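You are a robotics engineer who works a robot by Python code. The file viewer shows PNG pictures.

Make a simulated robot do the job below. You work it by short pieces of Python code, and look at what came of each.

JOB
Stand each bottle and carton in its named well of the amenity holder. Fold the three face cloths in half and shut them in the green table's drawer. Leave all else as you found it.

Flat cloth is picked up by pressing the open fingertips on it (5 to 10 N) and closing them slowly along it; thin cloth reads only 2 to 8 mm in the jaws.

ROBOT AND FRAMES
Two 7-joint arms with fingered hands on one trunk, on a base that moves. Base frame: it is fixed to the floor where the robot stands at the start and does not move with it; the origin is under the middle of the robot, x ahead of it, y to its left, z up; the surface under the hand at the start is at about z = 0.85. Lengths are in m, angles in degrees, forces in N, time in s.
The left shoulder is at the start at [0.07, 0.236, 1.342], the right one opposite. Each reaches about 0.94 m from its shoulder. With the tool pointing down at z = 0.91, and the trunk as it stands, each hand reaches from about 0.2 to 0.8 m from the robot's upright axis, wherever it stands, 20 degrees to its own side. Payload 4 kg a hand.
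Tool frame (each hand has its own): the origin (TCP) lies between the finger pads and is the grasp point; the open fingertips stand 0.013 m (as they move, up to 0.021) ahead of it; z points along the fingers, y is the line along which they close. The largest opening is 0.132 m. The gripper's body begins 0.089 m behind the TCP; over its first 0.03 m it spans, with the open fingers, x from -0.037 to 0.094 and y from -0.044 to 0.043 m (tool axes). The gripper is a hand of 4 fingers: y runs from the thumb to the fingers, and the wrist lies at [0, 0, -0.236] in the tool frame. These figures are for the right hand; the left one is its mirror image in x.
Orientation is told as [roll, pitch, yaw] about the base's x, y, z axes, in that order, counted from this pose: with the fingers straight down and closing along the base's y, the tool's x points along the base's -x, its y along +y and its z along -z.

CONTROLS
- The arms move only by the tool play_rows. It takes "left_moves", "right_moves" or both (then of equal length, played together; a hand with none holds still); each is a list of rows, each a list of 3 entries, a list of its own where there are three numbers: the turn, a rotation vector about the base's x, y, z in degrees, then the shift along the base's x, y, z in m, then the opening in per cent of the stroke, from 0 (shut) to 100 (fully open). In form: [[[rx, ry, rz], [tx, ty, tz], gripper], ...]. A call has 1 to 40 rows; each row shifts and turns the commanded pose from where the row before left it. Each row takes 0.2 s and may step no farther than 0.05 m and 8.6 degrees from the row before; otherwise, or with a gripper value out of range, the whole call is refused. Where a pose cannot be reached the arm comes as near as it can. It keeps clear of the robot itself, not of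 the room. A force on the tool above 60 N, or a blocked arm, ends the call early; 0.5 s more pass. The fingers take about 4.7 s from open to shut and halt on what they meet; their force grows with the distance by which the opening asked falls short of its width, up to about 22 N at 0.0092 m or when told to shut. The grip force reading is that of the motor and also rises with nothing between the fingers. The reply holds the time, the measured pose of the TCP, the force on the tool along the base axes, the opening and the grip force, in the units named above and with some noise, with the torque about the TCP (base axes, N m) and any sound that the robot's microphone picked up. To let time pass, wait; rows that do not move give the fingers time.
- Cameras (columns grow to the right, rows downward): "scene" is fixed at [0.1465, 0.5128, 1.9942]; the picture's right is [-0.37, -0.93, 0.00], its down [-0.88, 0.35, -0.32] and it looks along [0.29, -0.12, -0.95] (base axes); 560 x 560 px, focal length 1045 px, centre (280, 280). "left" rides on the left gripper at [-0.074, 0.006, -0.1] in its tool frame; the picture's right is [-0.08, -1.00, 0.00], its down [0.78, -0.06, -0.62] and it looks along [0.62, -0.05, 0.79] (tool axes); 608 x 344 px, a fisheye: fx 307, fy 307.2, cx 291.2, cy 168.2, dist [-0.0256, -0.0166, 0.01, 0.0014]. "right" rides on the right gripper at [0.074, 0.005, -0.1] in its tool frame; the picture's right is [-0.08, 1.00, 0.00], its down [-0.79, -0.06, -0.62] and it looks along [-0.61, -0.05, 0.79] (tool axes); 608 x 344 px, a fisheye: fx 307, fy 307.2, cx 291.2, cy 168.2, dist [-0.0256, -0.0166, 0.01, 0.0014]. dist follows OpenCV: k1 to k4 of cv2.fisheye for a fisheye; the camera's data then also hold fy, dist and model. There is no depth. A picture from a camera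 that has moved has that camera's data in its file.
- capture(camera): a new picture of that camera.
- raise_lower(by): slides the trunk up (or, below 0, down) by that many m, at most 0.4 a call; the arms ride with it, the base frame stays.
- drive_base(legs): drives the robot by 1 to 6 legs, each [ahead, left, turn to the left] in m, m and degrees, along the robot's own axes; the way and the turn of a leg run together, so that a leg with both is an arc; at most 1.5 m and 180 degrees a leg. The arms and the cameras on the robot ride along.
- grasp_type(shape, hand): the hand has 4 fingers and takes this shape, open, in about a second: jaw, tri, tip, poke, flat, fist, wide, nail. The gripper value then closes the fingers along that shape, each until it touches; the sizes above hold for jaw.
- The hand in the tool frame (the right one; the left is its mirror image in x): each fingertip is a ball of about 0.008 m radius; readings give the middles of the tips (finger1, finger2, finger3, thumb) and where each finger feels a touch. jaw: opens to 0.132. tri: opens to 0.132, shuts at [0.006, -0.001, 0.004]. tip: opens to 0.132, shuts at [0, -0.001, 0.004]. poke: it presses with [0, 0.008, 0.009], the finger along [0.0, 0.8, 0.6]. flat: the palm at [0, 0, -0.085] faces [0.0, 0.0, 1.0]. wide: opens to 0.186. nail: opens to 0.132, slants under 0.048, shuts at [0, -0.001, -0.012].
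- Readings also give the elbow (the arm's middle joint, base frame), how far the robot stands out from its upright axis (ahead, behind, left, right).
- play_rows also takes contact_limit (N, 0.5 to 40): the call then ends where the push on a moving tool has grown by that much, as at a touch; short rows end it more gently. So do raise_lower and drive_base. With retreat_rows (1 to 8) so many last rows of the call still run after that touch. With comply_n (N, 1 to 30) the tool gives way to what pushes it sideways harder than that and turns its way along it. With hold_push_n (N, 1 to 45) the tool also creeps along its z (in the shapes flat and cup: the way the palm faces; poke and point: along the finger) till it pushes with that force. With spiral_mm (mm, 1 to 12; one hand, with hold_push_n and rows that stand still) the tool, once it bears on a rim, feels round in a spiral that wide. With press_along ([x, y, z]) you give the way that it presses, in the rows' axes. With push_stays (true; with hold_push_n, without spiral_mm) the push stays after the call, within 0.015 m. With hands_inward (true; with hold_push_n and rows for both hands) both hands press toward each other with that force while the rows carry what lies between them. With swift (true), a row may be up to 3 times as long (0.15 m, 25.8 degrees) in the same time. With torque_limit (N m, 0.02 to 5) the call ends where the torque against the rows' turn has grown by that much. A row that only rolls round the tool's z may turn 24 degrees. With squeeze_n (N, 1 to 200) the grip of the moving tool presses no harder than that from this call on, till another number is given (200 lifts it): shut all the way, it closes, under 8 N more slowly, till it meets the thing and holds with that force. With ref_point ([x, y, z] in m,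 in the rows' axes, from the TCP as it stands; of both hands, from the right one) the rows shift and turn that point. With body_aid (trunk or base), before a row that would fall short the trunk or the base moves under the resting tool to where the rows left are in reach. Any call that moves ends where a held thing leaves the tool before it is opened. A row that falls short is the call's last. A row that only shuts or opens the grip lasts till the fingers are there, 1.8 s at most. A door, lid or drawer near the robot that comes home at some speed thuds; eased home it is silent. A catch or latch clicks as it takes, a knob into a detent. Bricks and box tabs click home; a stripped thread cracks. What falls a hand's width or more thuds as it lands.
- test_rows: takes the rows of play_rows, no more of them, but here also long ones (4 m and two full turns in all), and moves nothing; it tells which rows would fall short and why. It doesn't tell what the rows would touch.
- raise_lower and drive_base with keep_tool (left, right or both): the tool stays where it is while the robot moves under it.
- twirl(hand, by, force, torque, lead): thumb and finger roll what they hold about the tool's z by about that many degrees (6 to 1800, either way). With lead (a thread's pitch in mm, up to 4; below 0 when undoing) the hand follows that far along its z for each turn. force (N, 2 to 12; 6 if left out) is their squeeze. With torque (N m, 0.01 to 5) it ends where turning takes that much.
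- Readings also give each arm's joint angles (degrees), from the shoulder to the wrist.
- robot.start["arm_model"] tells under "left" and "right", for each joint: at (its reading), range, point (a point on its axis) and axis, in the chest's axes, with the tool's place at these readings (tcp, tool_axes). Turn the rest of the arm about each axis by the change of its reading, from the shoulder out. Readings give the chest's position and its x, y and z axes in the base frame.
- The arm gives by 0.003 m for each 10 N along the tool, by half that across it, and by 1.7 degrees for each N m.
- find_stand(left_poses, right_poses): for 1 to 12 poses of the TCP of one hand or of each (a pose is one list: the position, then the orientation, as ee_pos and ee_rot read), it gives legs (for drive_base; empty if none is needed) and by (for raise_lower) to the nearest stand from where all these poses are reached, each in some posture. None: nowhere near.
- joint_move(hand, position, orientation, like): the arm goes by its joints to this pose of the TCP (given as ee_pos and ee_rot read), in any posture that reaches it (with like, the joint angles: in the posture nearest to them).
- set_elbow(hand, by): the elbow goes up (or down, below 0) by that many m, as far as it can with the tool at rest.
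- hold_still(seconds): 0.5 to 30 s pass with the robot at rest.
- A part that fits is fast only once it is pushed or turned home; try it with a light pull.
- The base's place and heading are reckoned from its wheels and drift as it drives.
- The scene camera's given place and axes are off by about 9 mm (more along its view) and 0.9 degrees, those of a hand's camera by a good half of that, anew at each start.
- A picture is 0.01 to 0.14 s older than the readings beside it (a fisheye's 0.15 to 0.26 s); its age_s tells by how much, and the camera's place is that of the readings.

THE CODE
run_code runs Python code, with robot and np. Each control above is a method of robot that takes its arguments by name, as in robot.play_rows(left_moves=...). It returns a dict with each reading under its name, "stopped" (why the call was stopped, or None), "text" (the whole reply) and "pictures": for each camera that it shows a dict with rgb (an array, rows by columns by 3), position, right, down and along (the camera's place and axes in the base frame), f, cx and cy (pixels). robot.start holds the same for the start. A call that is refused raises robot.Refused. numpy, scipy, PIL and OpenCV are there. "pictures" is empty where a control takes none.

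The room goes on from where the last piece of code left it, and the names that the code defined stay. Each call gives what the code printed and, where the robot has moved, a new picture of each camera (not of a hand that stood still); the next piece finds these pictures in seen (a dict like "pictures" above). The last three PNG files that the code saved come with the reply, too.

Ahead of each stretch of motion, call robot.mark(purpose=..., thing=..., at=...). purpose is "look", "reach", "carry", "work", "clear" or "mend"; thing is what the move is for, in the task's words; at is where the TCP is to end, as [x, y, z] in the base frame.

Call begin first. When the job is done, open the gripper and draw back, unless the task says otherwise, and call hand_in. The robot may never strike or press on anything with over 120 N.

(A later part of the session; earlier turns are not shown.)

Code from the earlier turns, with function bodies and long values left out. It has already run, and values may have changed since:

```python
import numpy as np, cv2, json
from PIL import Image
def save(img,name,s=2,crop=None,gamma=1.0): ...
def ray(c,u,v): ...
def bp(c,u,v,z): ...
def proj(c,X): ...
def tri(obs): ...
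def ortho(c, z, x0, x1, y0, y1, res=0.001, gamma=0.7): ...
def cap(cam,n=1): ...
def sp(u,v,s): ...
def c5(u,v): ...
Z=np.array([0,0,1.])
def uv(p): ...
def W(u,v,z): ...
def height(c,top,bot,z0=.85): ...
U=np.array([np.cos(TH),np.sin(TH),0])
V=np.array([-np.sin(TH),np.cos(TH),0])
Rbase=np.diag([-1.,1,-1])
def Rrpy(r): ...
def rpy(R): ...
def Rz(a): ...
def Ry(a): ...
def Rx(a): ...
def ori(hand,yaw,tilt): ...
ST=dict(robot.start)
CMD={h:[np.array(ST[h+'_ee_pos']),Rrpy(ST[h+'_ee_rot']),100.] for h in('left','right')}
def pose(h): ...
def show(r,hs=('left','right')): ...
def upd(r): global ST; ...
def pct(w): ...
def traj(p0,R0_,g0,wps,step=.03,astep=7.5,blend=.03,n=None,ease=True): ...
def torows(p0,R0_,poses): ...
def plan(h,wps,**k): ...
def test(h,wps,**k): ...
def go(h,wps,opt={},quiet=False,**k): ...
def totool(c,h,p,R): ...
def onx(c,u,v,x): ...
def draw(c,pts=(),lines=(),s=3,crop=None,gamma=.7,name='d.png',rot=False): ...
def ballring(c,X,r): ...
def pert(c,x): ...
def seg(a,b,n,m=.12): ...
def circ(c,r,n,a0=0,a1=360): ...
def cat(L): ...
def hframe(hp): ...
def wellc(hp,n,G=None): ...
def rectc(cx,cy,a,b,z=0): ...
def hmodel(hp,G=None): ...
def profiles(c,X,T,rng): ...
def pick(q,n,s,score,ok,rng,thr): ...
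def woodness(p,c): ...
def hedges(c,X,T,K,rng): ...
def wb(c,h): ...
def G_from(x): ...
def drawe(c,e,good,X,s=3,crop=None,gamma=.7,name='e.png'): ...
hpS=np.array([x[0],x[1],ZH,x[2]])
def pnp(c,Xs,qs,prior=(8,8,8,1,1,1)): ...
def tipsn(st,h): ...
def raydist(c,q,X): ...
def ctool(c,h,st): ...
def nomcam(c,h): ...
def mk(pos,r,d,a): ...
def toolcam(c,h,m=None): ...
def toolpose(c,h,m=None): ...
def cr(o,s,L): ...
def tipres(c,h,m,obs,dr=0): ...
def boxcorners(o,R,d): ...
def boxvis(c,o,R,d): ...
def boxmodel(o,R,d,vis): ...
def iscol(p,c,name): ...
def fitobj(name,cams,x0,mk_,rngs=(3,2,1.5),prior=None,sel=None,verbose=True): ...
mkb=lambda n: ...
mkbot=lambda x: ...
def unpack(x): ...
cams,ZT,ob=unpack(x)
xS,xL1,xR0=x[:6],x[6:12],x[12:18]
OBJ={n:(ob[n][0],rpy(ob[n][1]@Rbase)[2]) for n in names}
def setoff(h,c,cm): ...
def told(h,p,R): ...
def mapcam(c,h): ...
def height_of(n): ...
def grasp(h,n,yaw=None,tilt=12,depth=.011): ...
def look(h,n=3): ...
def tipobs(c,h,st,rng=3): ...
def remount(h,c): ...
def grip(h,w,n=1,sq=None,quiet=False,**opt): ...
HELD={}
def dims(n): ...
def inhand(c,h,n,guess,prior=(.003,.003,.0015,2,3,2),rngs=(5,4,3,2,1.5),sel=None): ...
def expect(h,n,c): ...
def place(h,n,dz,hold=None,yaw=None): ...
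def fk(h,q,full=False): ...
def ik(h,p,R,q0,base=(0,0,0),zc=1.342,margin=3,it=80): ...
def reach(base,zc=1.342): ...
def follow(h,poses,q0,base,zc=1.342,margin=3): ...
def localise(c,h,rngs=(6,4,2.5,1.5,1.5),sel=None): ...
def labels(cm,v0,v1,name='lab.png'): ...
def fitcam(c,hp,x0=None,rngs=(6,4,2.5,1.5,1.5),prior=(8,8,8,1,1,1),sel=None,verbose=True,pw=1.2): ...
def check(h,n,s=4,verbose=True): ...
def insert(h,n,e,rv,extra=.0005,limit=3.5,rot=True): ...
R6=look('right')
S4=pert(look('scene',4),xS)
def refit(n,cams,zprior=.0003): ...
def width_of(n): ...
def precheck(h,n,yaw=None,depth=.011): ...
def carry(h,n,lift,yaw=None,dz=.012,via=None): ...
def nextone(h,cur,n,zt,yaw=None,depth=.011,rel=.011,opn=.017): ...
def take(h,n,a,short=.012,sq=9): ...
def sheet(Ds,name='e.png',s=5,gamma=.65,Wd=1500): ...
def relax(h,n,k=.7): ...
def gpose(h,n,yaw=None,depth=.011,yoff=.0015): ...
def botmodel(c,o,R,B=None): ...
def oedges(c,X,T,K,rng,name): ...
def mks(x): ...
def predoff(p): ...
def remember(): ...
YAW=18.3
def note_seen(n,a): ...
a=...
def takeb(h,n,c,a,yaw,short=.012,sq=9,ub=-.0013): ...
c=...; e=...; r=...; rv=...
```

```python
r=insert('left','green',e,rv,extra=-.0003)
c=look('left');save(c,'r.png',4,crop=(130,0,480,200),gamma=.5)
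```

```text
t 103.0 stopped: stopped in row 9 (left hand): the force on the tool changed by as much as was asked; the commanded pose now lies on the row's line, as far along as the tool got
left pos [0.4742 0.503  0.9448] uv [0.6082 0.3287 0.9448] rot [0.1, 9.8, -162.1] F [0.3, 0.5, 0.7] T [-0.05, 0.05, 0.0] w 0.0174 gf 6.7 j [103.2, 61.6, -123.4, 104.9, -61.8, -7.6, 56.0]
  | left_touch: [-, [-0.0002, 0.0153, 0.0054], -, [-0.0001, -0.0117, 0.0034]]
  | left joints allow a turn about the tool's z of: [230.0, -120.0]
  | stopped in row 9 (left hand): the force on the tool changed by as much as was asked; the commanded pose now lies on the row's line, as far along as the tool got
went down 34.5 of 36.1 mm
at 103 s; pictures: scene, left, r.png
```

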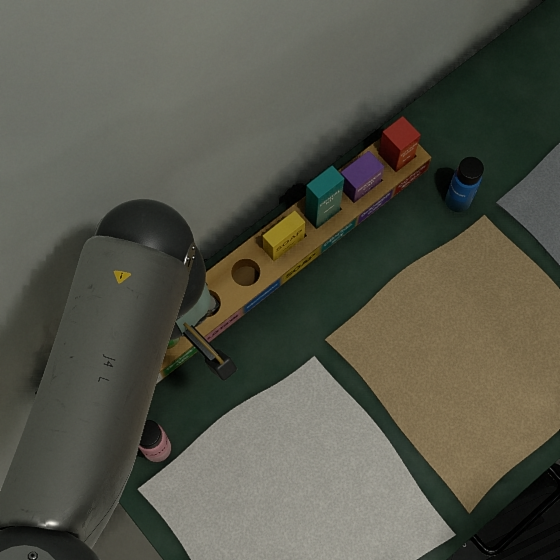

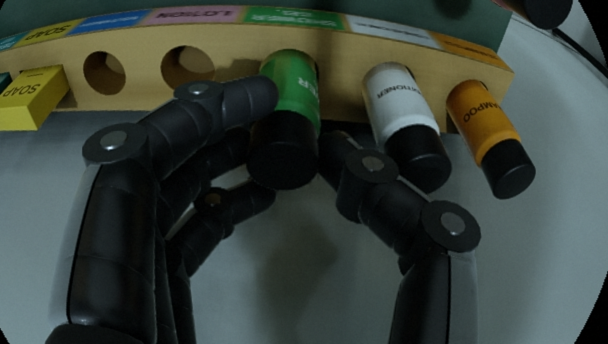

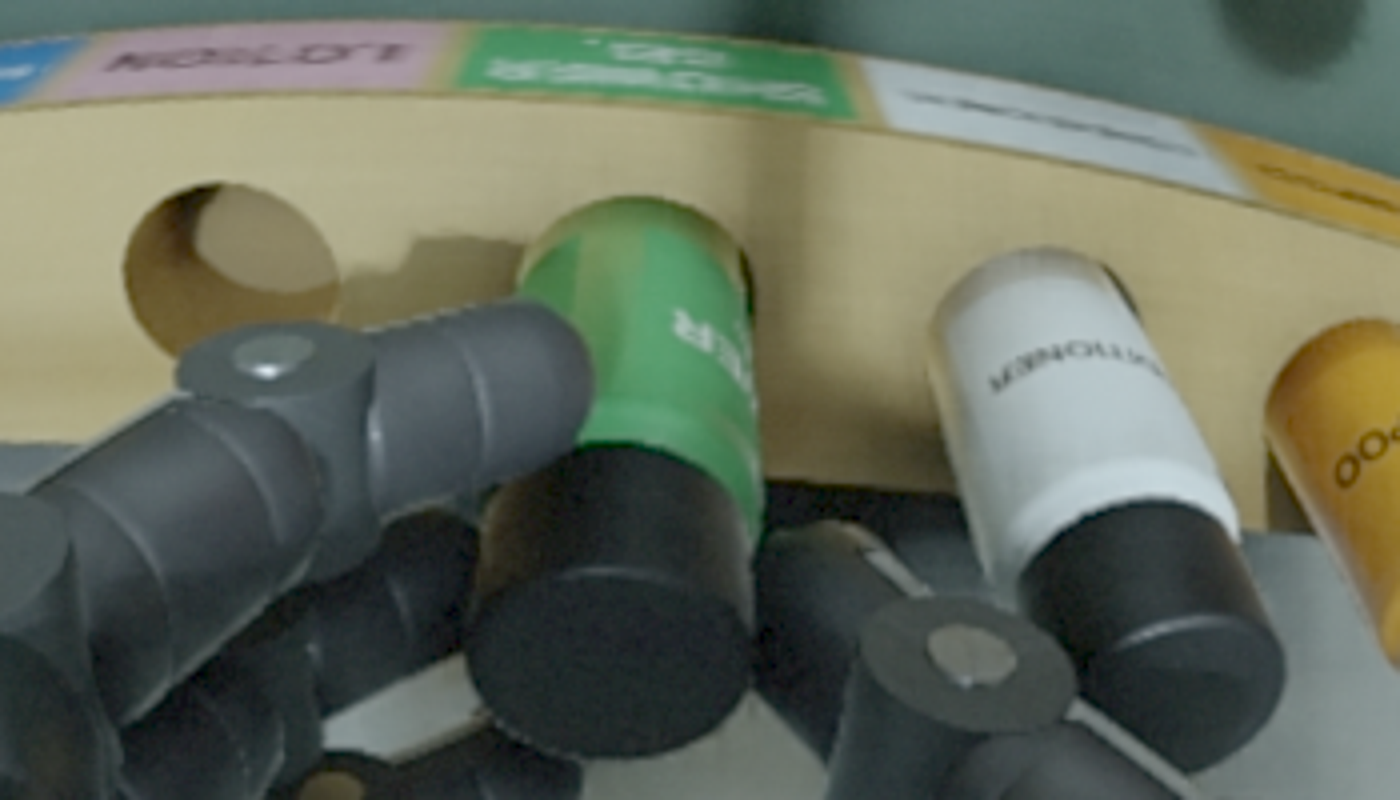

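```python
predoff(OBJ['pink'][0])
r=nextone('left','green','pink',.992,yaw=YAW,depth=.009,rel=.009,opn=.018)
if r: c,a=precheck('left','pink')
```

```text
t 106.5 stopped: None
left pos [0.3674 0.5548 0.9354] uv [0.523  0.4114 0.9354] rot [0.2, 11.3, -162.2] F [0.3, 0.2, 0.3] T [-0.03, 0.07, -0.01] w 0.0447 gf 0.2 j [103.6, 84.2, -123.4, 119.1, -63.7, -16.6, 46.0]
  | left joints allow a turn about the tool's z of: [220.0, -120.0]
elbow [0.2835 0.6151 1.337 ]
pink [0.5306 0.4259 0.8552] n [88] med 0.2 inl 0.9
seen-minus-map mm [1.1301 0.9902 0.    ] 0.0
at 106 s; pictures: scene, left, e.png
```

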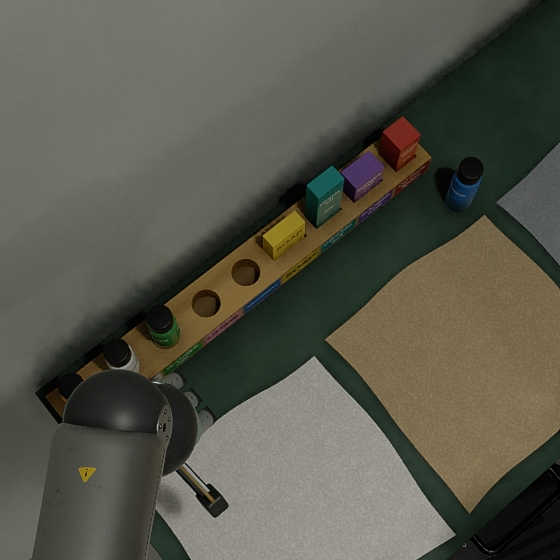

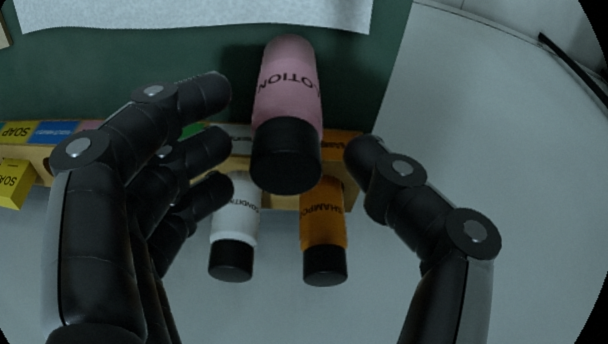

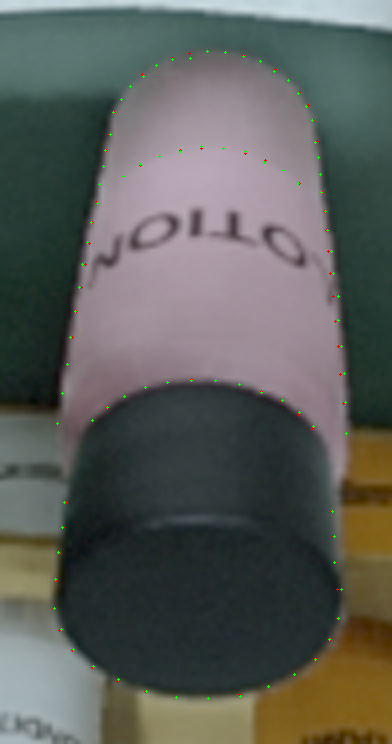

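```python
note_seen('pink',a)
if takeb('left','pink',c,a,YAW):
    relax('left','pink',.55);predoff(wellc(hpS,'pink'))
    r=carry('left','pink',.112)
    if r: c,e,rv=check('left','pink');remember()
```

```text
shift [ 0.9227  0.9173 -0.    ]
t 108.6 stopped: None
left pos [0.368  0.556  0.9354] uv [0.524  0.4123 0.9354] rot [0.3, 11.3, -162.2] F [0.2, 0.4, -0.2] T [-0.11, 0.01, -0.02] w 0.0208 gf 7.7 j [103.6, 84.3, -123.3, 118.9, -63.6, -16.4, 45.7]
  | left_mean force: [0.05, 0.29, 0.05]
  | left_touch: [-, [-0.0017, 0.0152, 0.0046], -, [-0.0013, -0.011, 0.0037]]
  | right_mean force: [0.11, 0.3, 0.18]
  | left joints allow a turn about the tool's z of: [220.0, -120.0]
[[-0.0236, 0.0141, 0.0042], [-0.0007, 0.0214, 0.0062], [0.0224, 0.0147, 0.0038], [0.0001, -0.0192, 0.0031]]
pink [-0.0005  0.0001  0.0017  0.5594 -0.4585 -0.    ] n [76] med 0.17 inl 0.86
lean 0.7749840605651449 0.34875853911838495
t 111.5 stopped: None
left pos [0.4908 0.4494 0.9784] uv [0.6071 0.2726 0.9784] rot [0.2, 11.3, -162.2] F [0.2, 0.2, -0.4] T [-0.03, 0.04, 0.0] w 0.017 gf 5.3 j [101.9, 56.7, -115.6, 108.2, -68.1, -8.9, 64.5]
  | left_touch: [-, [-0.0001, 0.0149, 0.0061], -, [-0.0007, -0.0114, 0.0033]]
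  | left joints allow a turn about the tool's z of: [240.0, -110.0]
cam [ 0.    0.41  0.37  0.01 -0.04  0.03 -0.09] n 103 inl 97 med 0.12
left told [0.6068 0.2727 0.9789] map-told [ 6.8601 13.4093  3.9948] [ 0.3208 -0.4385  0.4754]
pink [ 0.0001  0.0002 -0.0008  0.2189  0.4745  0.0039] n [65] med 0.23 inl 0.8
bottom-well mm [ 0.1  0.  11.6] turn [ 0.  -0.4]
at 111 s; pictures: scene, left, g.png, e.png
```

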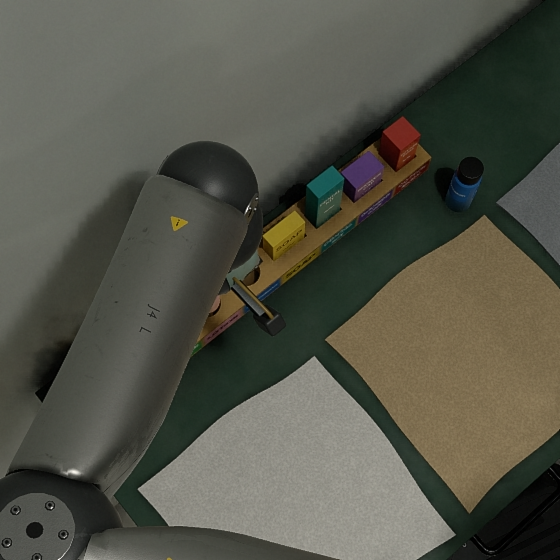

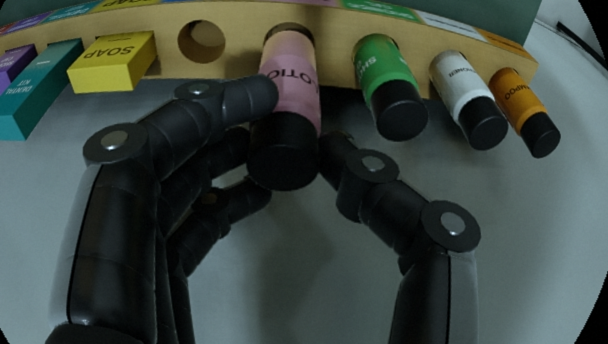

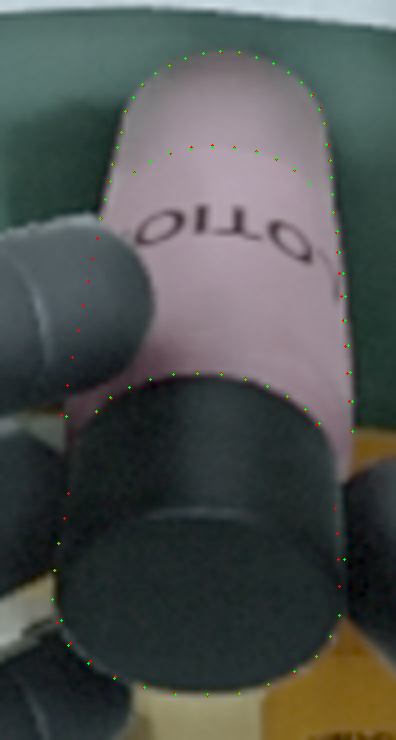

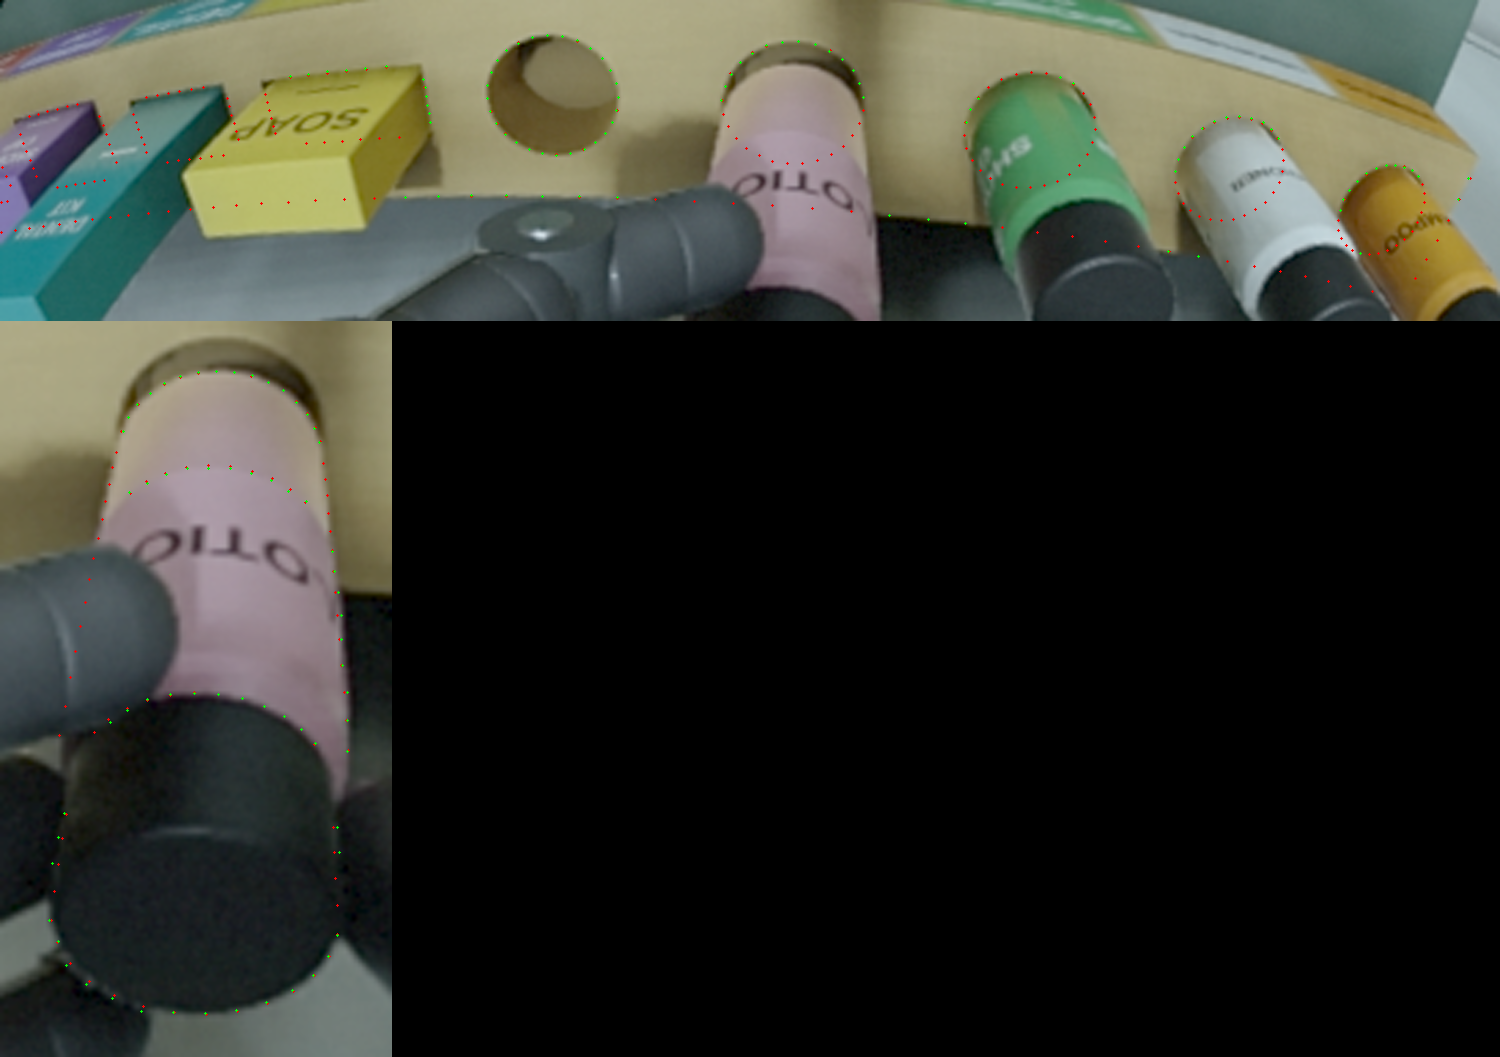

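```python
z0=pose('left')[0][2]
r=insert('left','pink',e,rv,extra=-.001,rot=False)
if z0-pose('left')[0][2]>.031:
    predoff(OBJ['blue'][0])
    r=nextone('left','pink','blue',1.008,yaw=YAW,depth=.009,rel=.009,opn=.018)
    if r: c,a=precheck('left','blue')
```

```text
t 114.2 stopped: None
left pos [0.4908 0.4507 0.9434] uv [0.6075 0.2738 0.9434] rot [0.2, 11.3, -162.3] F [0.3, 0.4, 1.6] T [-0.05, 0.04, 0.0] w 0.0172 gf 5.9 j [97.5, 56.0, -116.4, 105.9, -64.0, -11.5, 62.7]
  | left_touch: [-, [-0.0021, 0.015, 0.006], -, [-0.0017, -0.0122, 0.0037]]
  | left joints allow a turn about the tool's z of: [240.0, -110.0]
went down 35.0 of 35.6 mm
t 119.6 stopped: None
left pos [0.5072 0.1333 0.937 ] uv [ 0.5234 -0.0327  0.937 ] rot [0.6, 11.3, -162.1] F [0.1, 0.5, 0.2] T [-0.08, 0.03, -0.01] w 0.0437 gf 0.1 j [95.8, 8.1, -115.0, 93.5, -66.8, -7.1, 99.8]
  | left joints allow a turn about the tool's z of: [290.0, -80.0]
elbow [0.4727 0.2291 1.363 ]
blue [ 0.5351 -0.0245  0.8535] n [84] med 0.26 inl 0.75
seen-minus-map mm [2.3843 2.2021 0.    ] 0.0
at 120 s; pictures: scene, left, e.png
```

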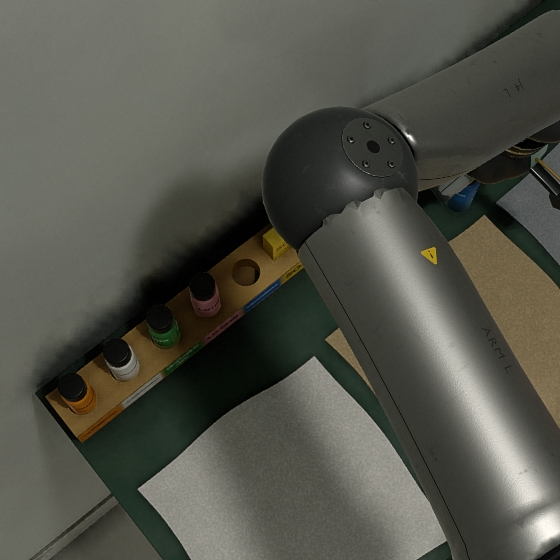

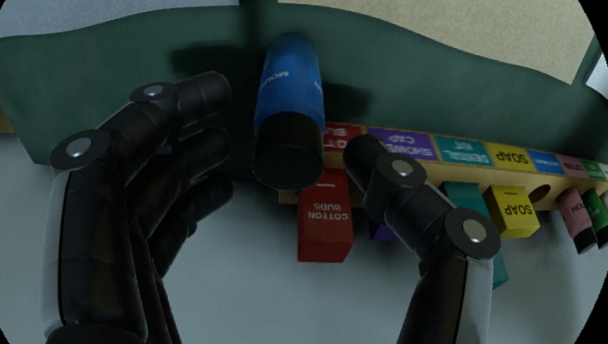

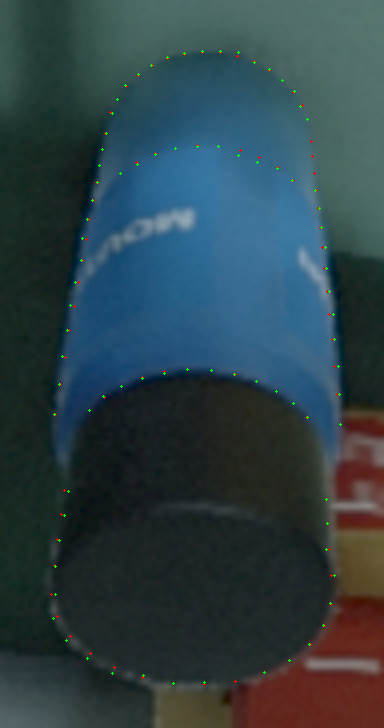

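```python
note_seen('blue',a)
if takeb('left','blue',c,a,YAW):
    relax('left','blue',.55);predoff(wellc(hpS,'blue'))
    r=carry('left','blue',.13)
    if r: c,e,rv=check('left','blue');remember()
```

```text
shift [ 0.6521  2.023  -0.    ]
t 121.4 stopped: None
left pos [0.5075 0.136  0.9369] uv [ 0.5245 -0.0302  0.9369] rot [0.5, 11.2, -162.1] F [-0.3, 0.4, 0.0] T [-0.07, -0.05, -0.01] w 0.0206 gf 9.3 j [95.8, 8.4, -115.1, 93.7, -66.7, -7.2, 99.6]
  | left_mean force: [-0.11, 0.4, 0.13]
  | left_touch: [-, [-0.0014, 0.0157, 0.0054], -, [-0.001, -0.0106, 0.0037]]
  | right_mean force: [0.04, 0.17, 0.1]
  | left joints allow a turn about the tool's z of: [290.0, -80.0]
[[-0.0238, 0.0142, 0.0046], [-0.0002, 0.0211, 0.0066], [0.0232, 0.0141, 0.0035], [0.0003, -0.0176, 0.0024]]
blue [-0.0009  0.0001 -0.0001  1.2367 -0.8664 -0.    ] n [65] med 0.21 inl 0.86
lean 1.7225744943316066 0.7752672811754011
t 125.9 stopped: None
left pos [0.5077 0.3973 0.9811] uv [0.6068 0.2178 0.9811] rot [0.9, 10.6, -162.4] F [0.2, 0.5, -0.6] T [-0.08, 0.04, -0.01] w 0.0199 gf 8.1 j [107.1, 46.7, -122.9, 107.1, -63.2, -4.7, 72.4]
  | left_touch: [-, [-0.0008, 0.014, 0.0045], -, [-0.0013, -0.0109, 0.003]]
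  | left joints allow a turn about the tool's z of: [250.0, -100.0]
cam [ 0.11  0.05  1.67 -0.01  0.05 -0.02 -0.23] n 90 inl 79 med 0.11
left told [0.6064 0.2175 0.9815] map-told [ 8.1896 12.4169  2.8437] [ 0.335  -0.4403  0.5263]
blue [-0.0005  0.0001  0.0007  0.6586 -0.236  -0.0149] n [69] med 0.18 inl 0.86
bottom-well mm [ 0.7  0.7 12.2] turn [-0.5 -0.6]
at 126 s; pictures: scene, left, g.png, e.png
```

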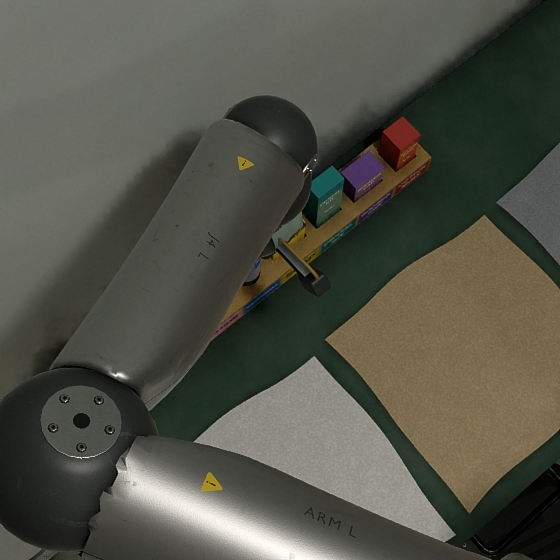

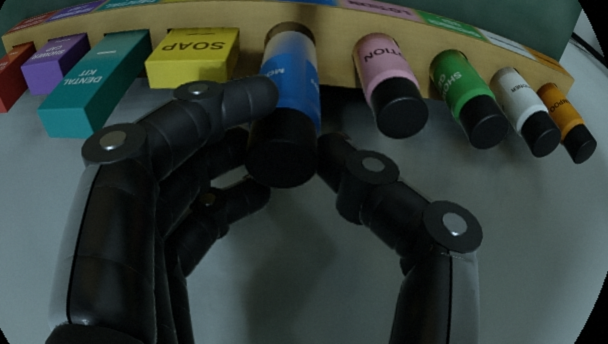

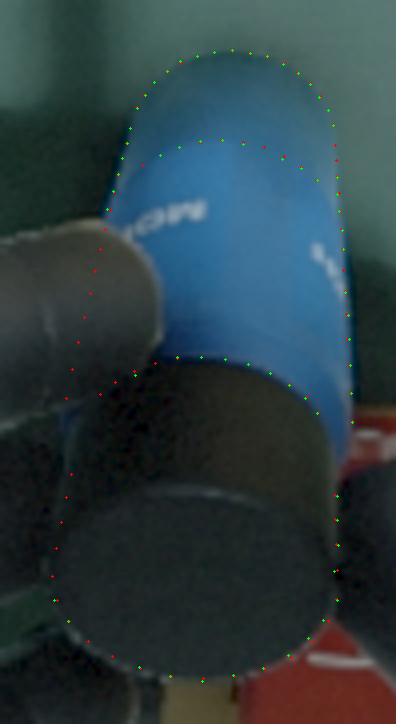

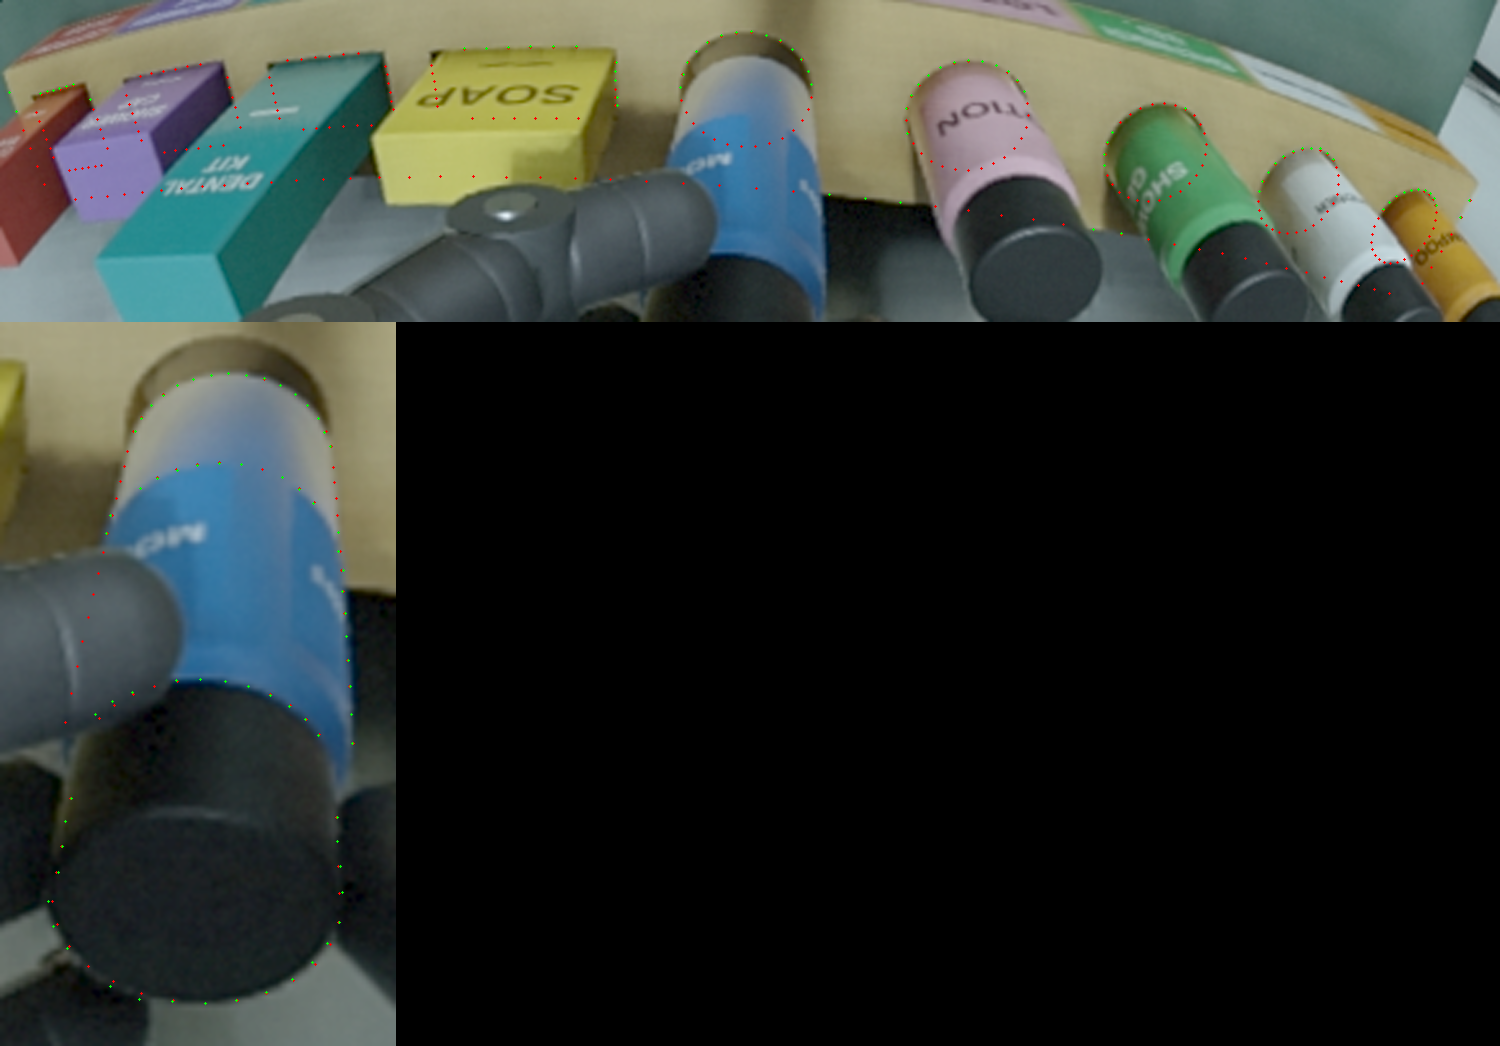

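```python
r=insert('left','blue',e,rv,extra=-.001,rot=False)
def orthouv(c,z,u0,u1,v0,v1,res=0.001,gamma=.7,grid=.05):
    us=np.arange(u1,u0,-res); vs=np.arange(v1,v0,-res)
    UU,VV=np.meshgrid(us,vs,indexing='ij')
    X=UU.reshape(-1,1)*U+VV.reshape(-1,1)*V+Z*z
    q=proj(c,X).astype(np.float32)
    im=cv2.remap(np.ascontiguousarray(c['rgb']),q[:,0].reshape(UU.shape),q[:,1].reshape(UU.shape),cv2.INTER_CUBIC)
    im=(255*(im/255.)**gamma).astype(np.uint8)
    if grid:
      for x in np.arange(np.ceil(u0/grid)*grid,u1,grid):
        r=int(round((u1-x)/res)); cv2.putText(im,'%.2f'%x,(2,r+4),0,.4,(255,255,0),1)
        for y in np.arange(np.ceil(v0/grid)*grid,v1,grid):
            cv2.drawMarker(im,(int(round((v1-y)/res)),r),(255,0,255),cv2.MARKER_CROSS,5,1)
      for y in np.arange(np.ceil(v0/grid)*grid,v1,grid):
        cv2.putText(im,'%.2f'%y,(int(round((v1-y)/res))-14,12),0,.4,(255,255,0),1)
    return im
Image.fromarray(orthouv(S4,ZT+.003,.12,.7,-.4,.6,.0007)).save('o1.png')
Image.fromarray(orthouv(mapcam(R6,'right'),ZT+.003,.12,.7,-.5,.5,.0007,.55)).save('o2.png')
```

```text
t 128.1 stopped: None
left pos [0.5077 0.3965 0.9447] uv [0.6065 0.217  0.9447] rot [0.8, 10.6, -162.5] F [0.4, 1.3, 1.5] T [-0.02, 0.06, 0.0] w 0.0185 gf 8.9 j [102.5, 45.8, -123.6, 104.9, -59.9, -7.7, 71.2]
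  | left_touch: [-, [-0.001, 0.0154, 0.0051], -, [-0.0014, -0.0108, 0.004]]
  | left joints allow a turn about the tool's z of: [250.0, -100.0]
went down 36.4 of 36.2 mm
at 128 s; pictures: scene, left, o1.png, o2.png
```

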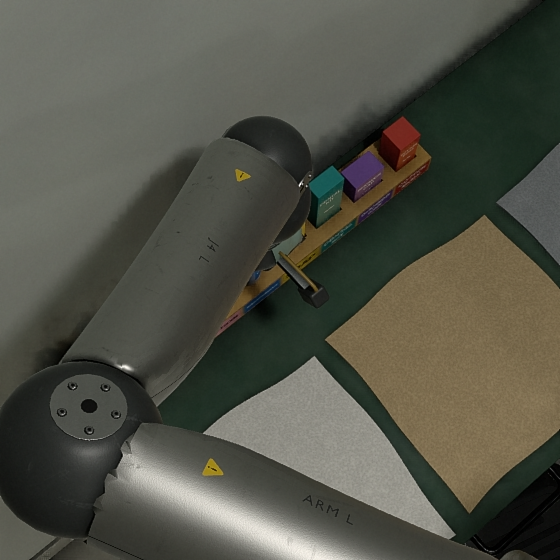

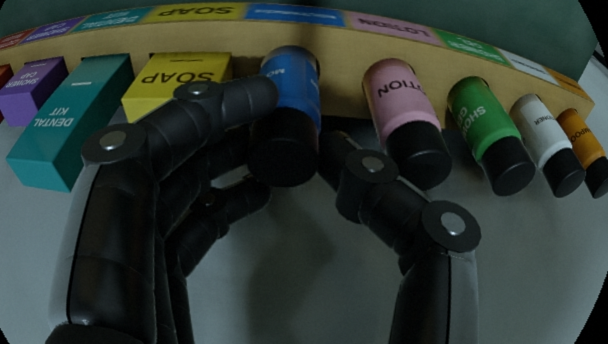

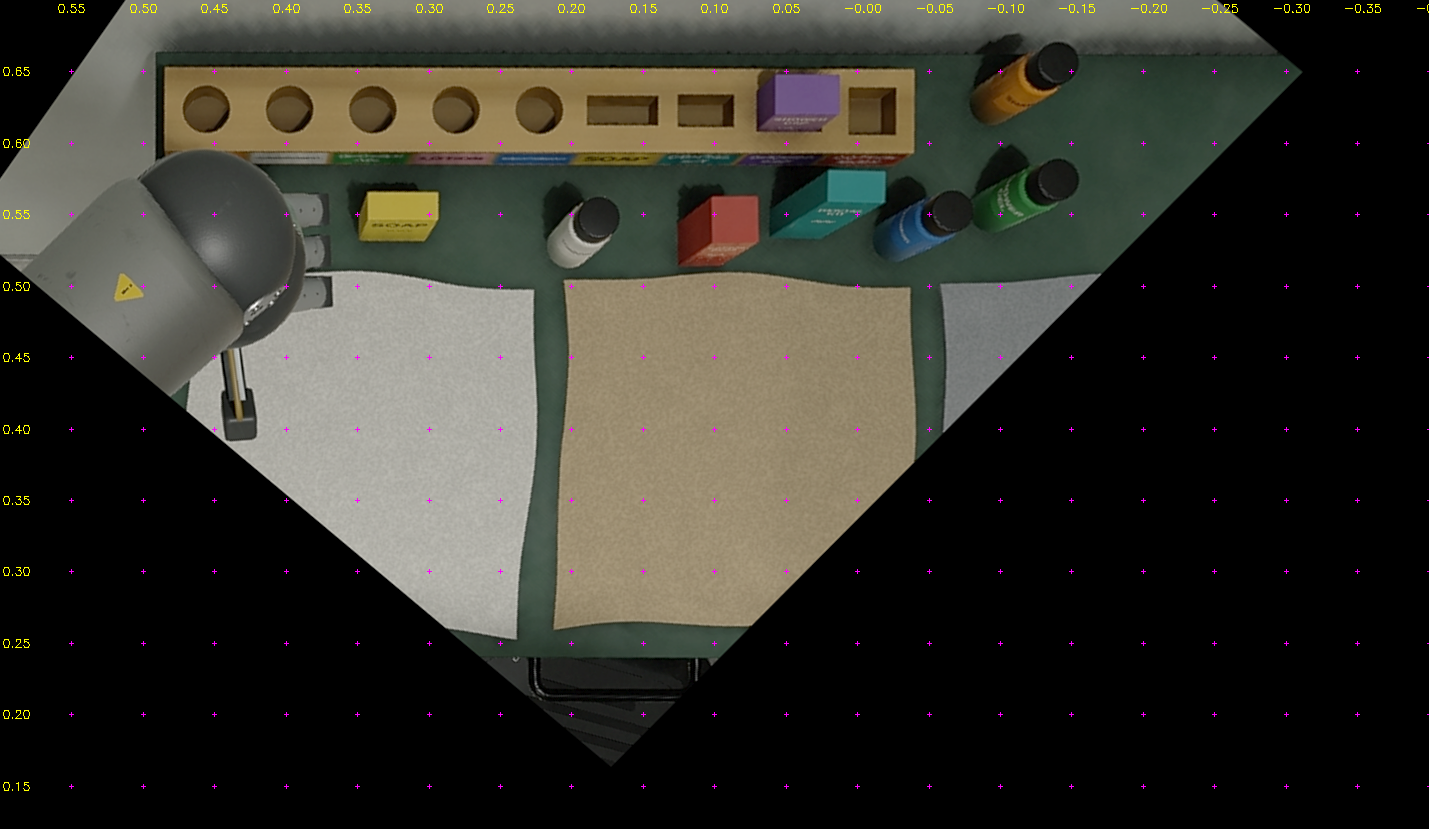

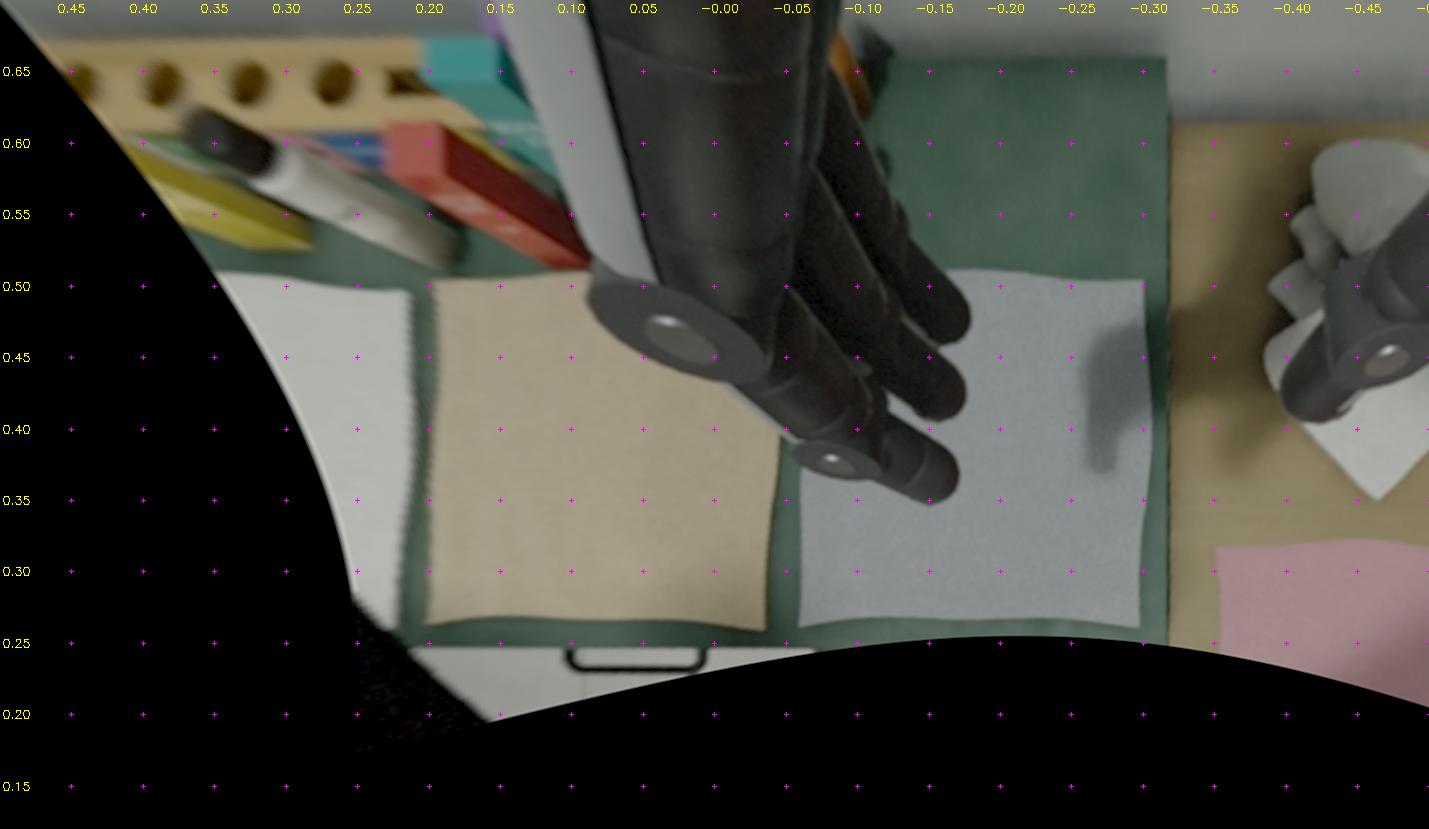

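```python
def plan2(wl,wr,**k):
    n=max(len(plan('left',wl,**k)[0]),len(plan('right',wr,**k)[0]))
    a,pa=plan('left',wl,n=n,**k);b,pb_=plan('right',wr,n=n,**k);return a,b,pa,pb_
def test2(wl,wr,**k):
    a,b,_,_=plan2(wl,wr,**k);t=robot.test_rows(left_moves=a,right_moves=b)['text'];print(len(a),t.split('\nleft fingertips')[0]);return 'every row' in t
def go2(wl,wr,opt={},**k):
    a,b,pa,pb_=plan2(wl,wr,**k)
    for i in range(0,len(a),40):
        r=upd(robot.play_rows(left_moves=a[i:i+40],right_moves=b[i:i+40],**opt))
        if r['stopped']:break
    CMD['left']=list(pa[-1]);CMD['right']=list(pb_[-1]);show(r);return r
def rel(x,y,z):
    b=ST['robot x, y, heading'];return np.array([b[0],b[1],0])+Rz(b[2])@[x,y,z]
hd=ST['robot x, y, heading'][2]
Rc=Rz(hd+90)@Rbase
p,R=pose('left');pr,Rr=pose('right')
wl=[(p+Z*.075,R,pct(.036)),(rel(.40,.17,1.05),Rc,pct(.055))]
wr=[(rel(.36,-.22,1.05),Rc,pct(.04))]
if test2(wl,wr,step=.03,astep=8):
    robot.mark(purpose='clear',thing='mouthwash bottle',at=rel(.40,.17,1.05).tolist())
    grip('left',.036,1,quiet=True)
    r=go2(wl,wr,step=.03,astep=8)
    L5=look('left');R7=look('right');S5=pert(look('scene',4),xS)
    save(L5,'l.png',2.5,gamma=.65);save(R7,'r.png',2.5,gamma=.55);save(S5,'s.png',2.2)
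```

```text
17 every row is in reach
t 133.5 stopped: None
left pos [0.3669 0.282  1.05  ] uv [0.4369 0.1525 1.05  ] rot [-0.2, 0.1, 93.3] F [-0.1, 0.6, 0.1] T [-0.09, 0.0, -0.01] w 0.0542 gf 0.0 j [119.8, 38.2, -120.5, 131.4, -66.5, 9.9, -0.7]
right pos [ 0.3504 -0.1095  1.0491] uv [ 0.2983 -0.214   1.0491] rot [0.2, -0.1, 93.4] F [0.3, 0.4, 0.1] T [-0.06, 0.02, 0.01] w 0.0399 gf 0.1 j [125.4, 46.7, -126.7, 139.8, -66.1, 8.2, -3.1]
  | left joints allow a turn about the tool's z of: [170.0, -170.0]
  | right joints allow a turn about the tool's z of: [170.0, -170.0]
at 133 s; pictures: scene, right, left, l.png, r.png, s.png
```

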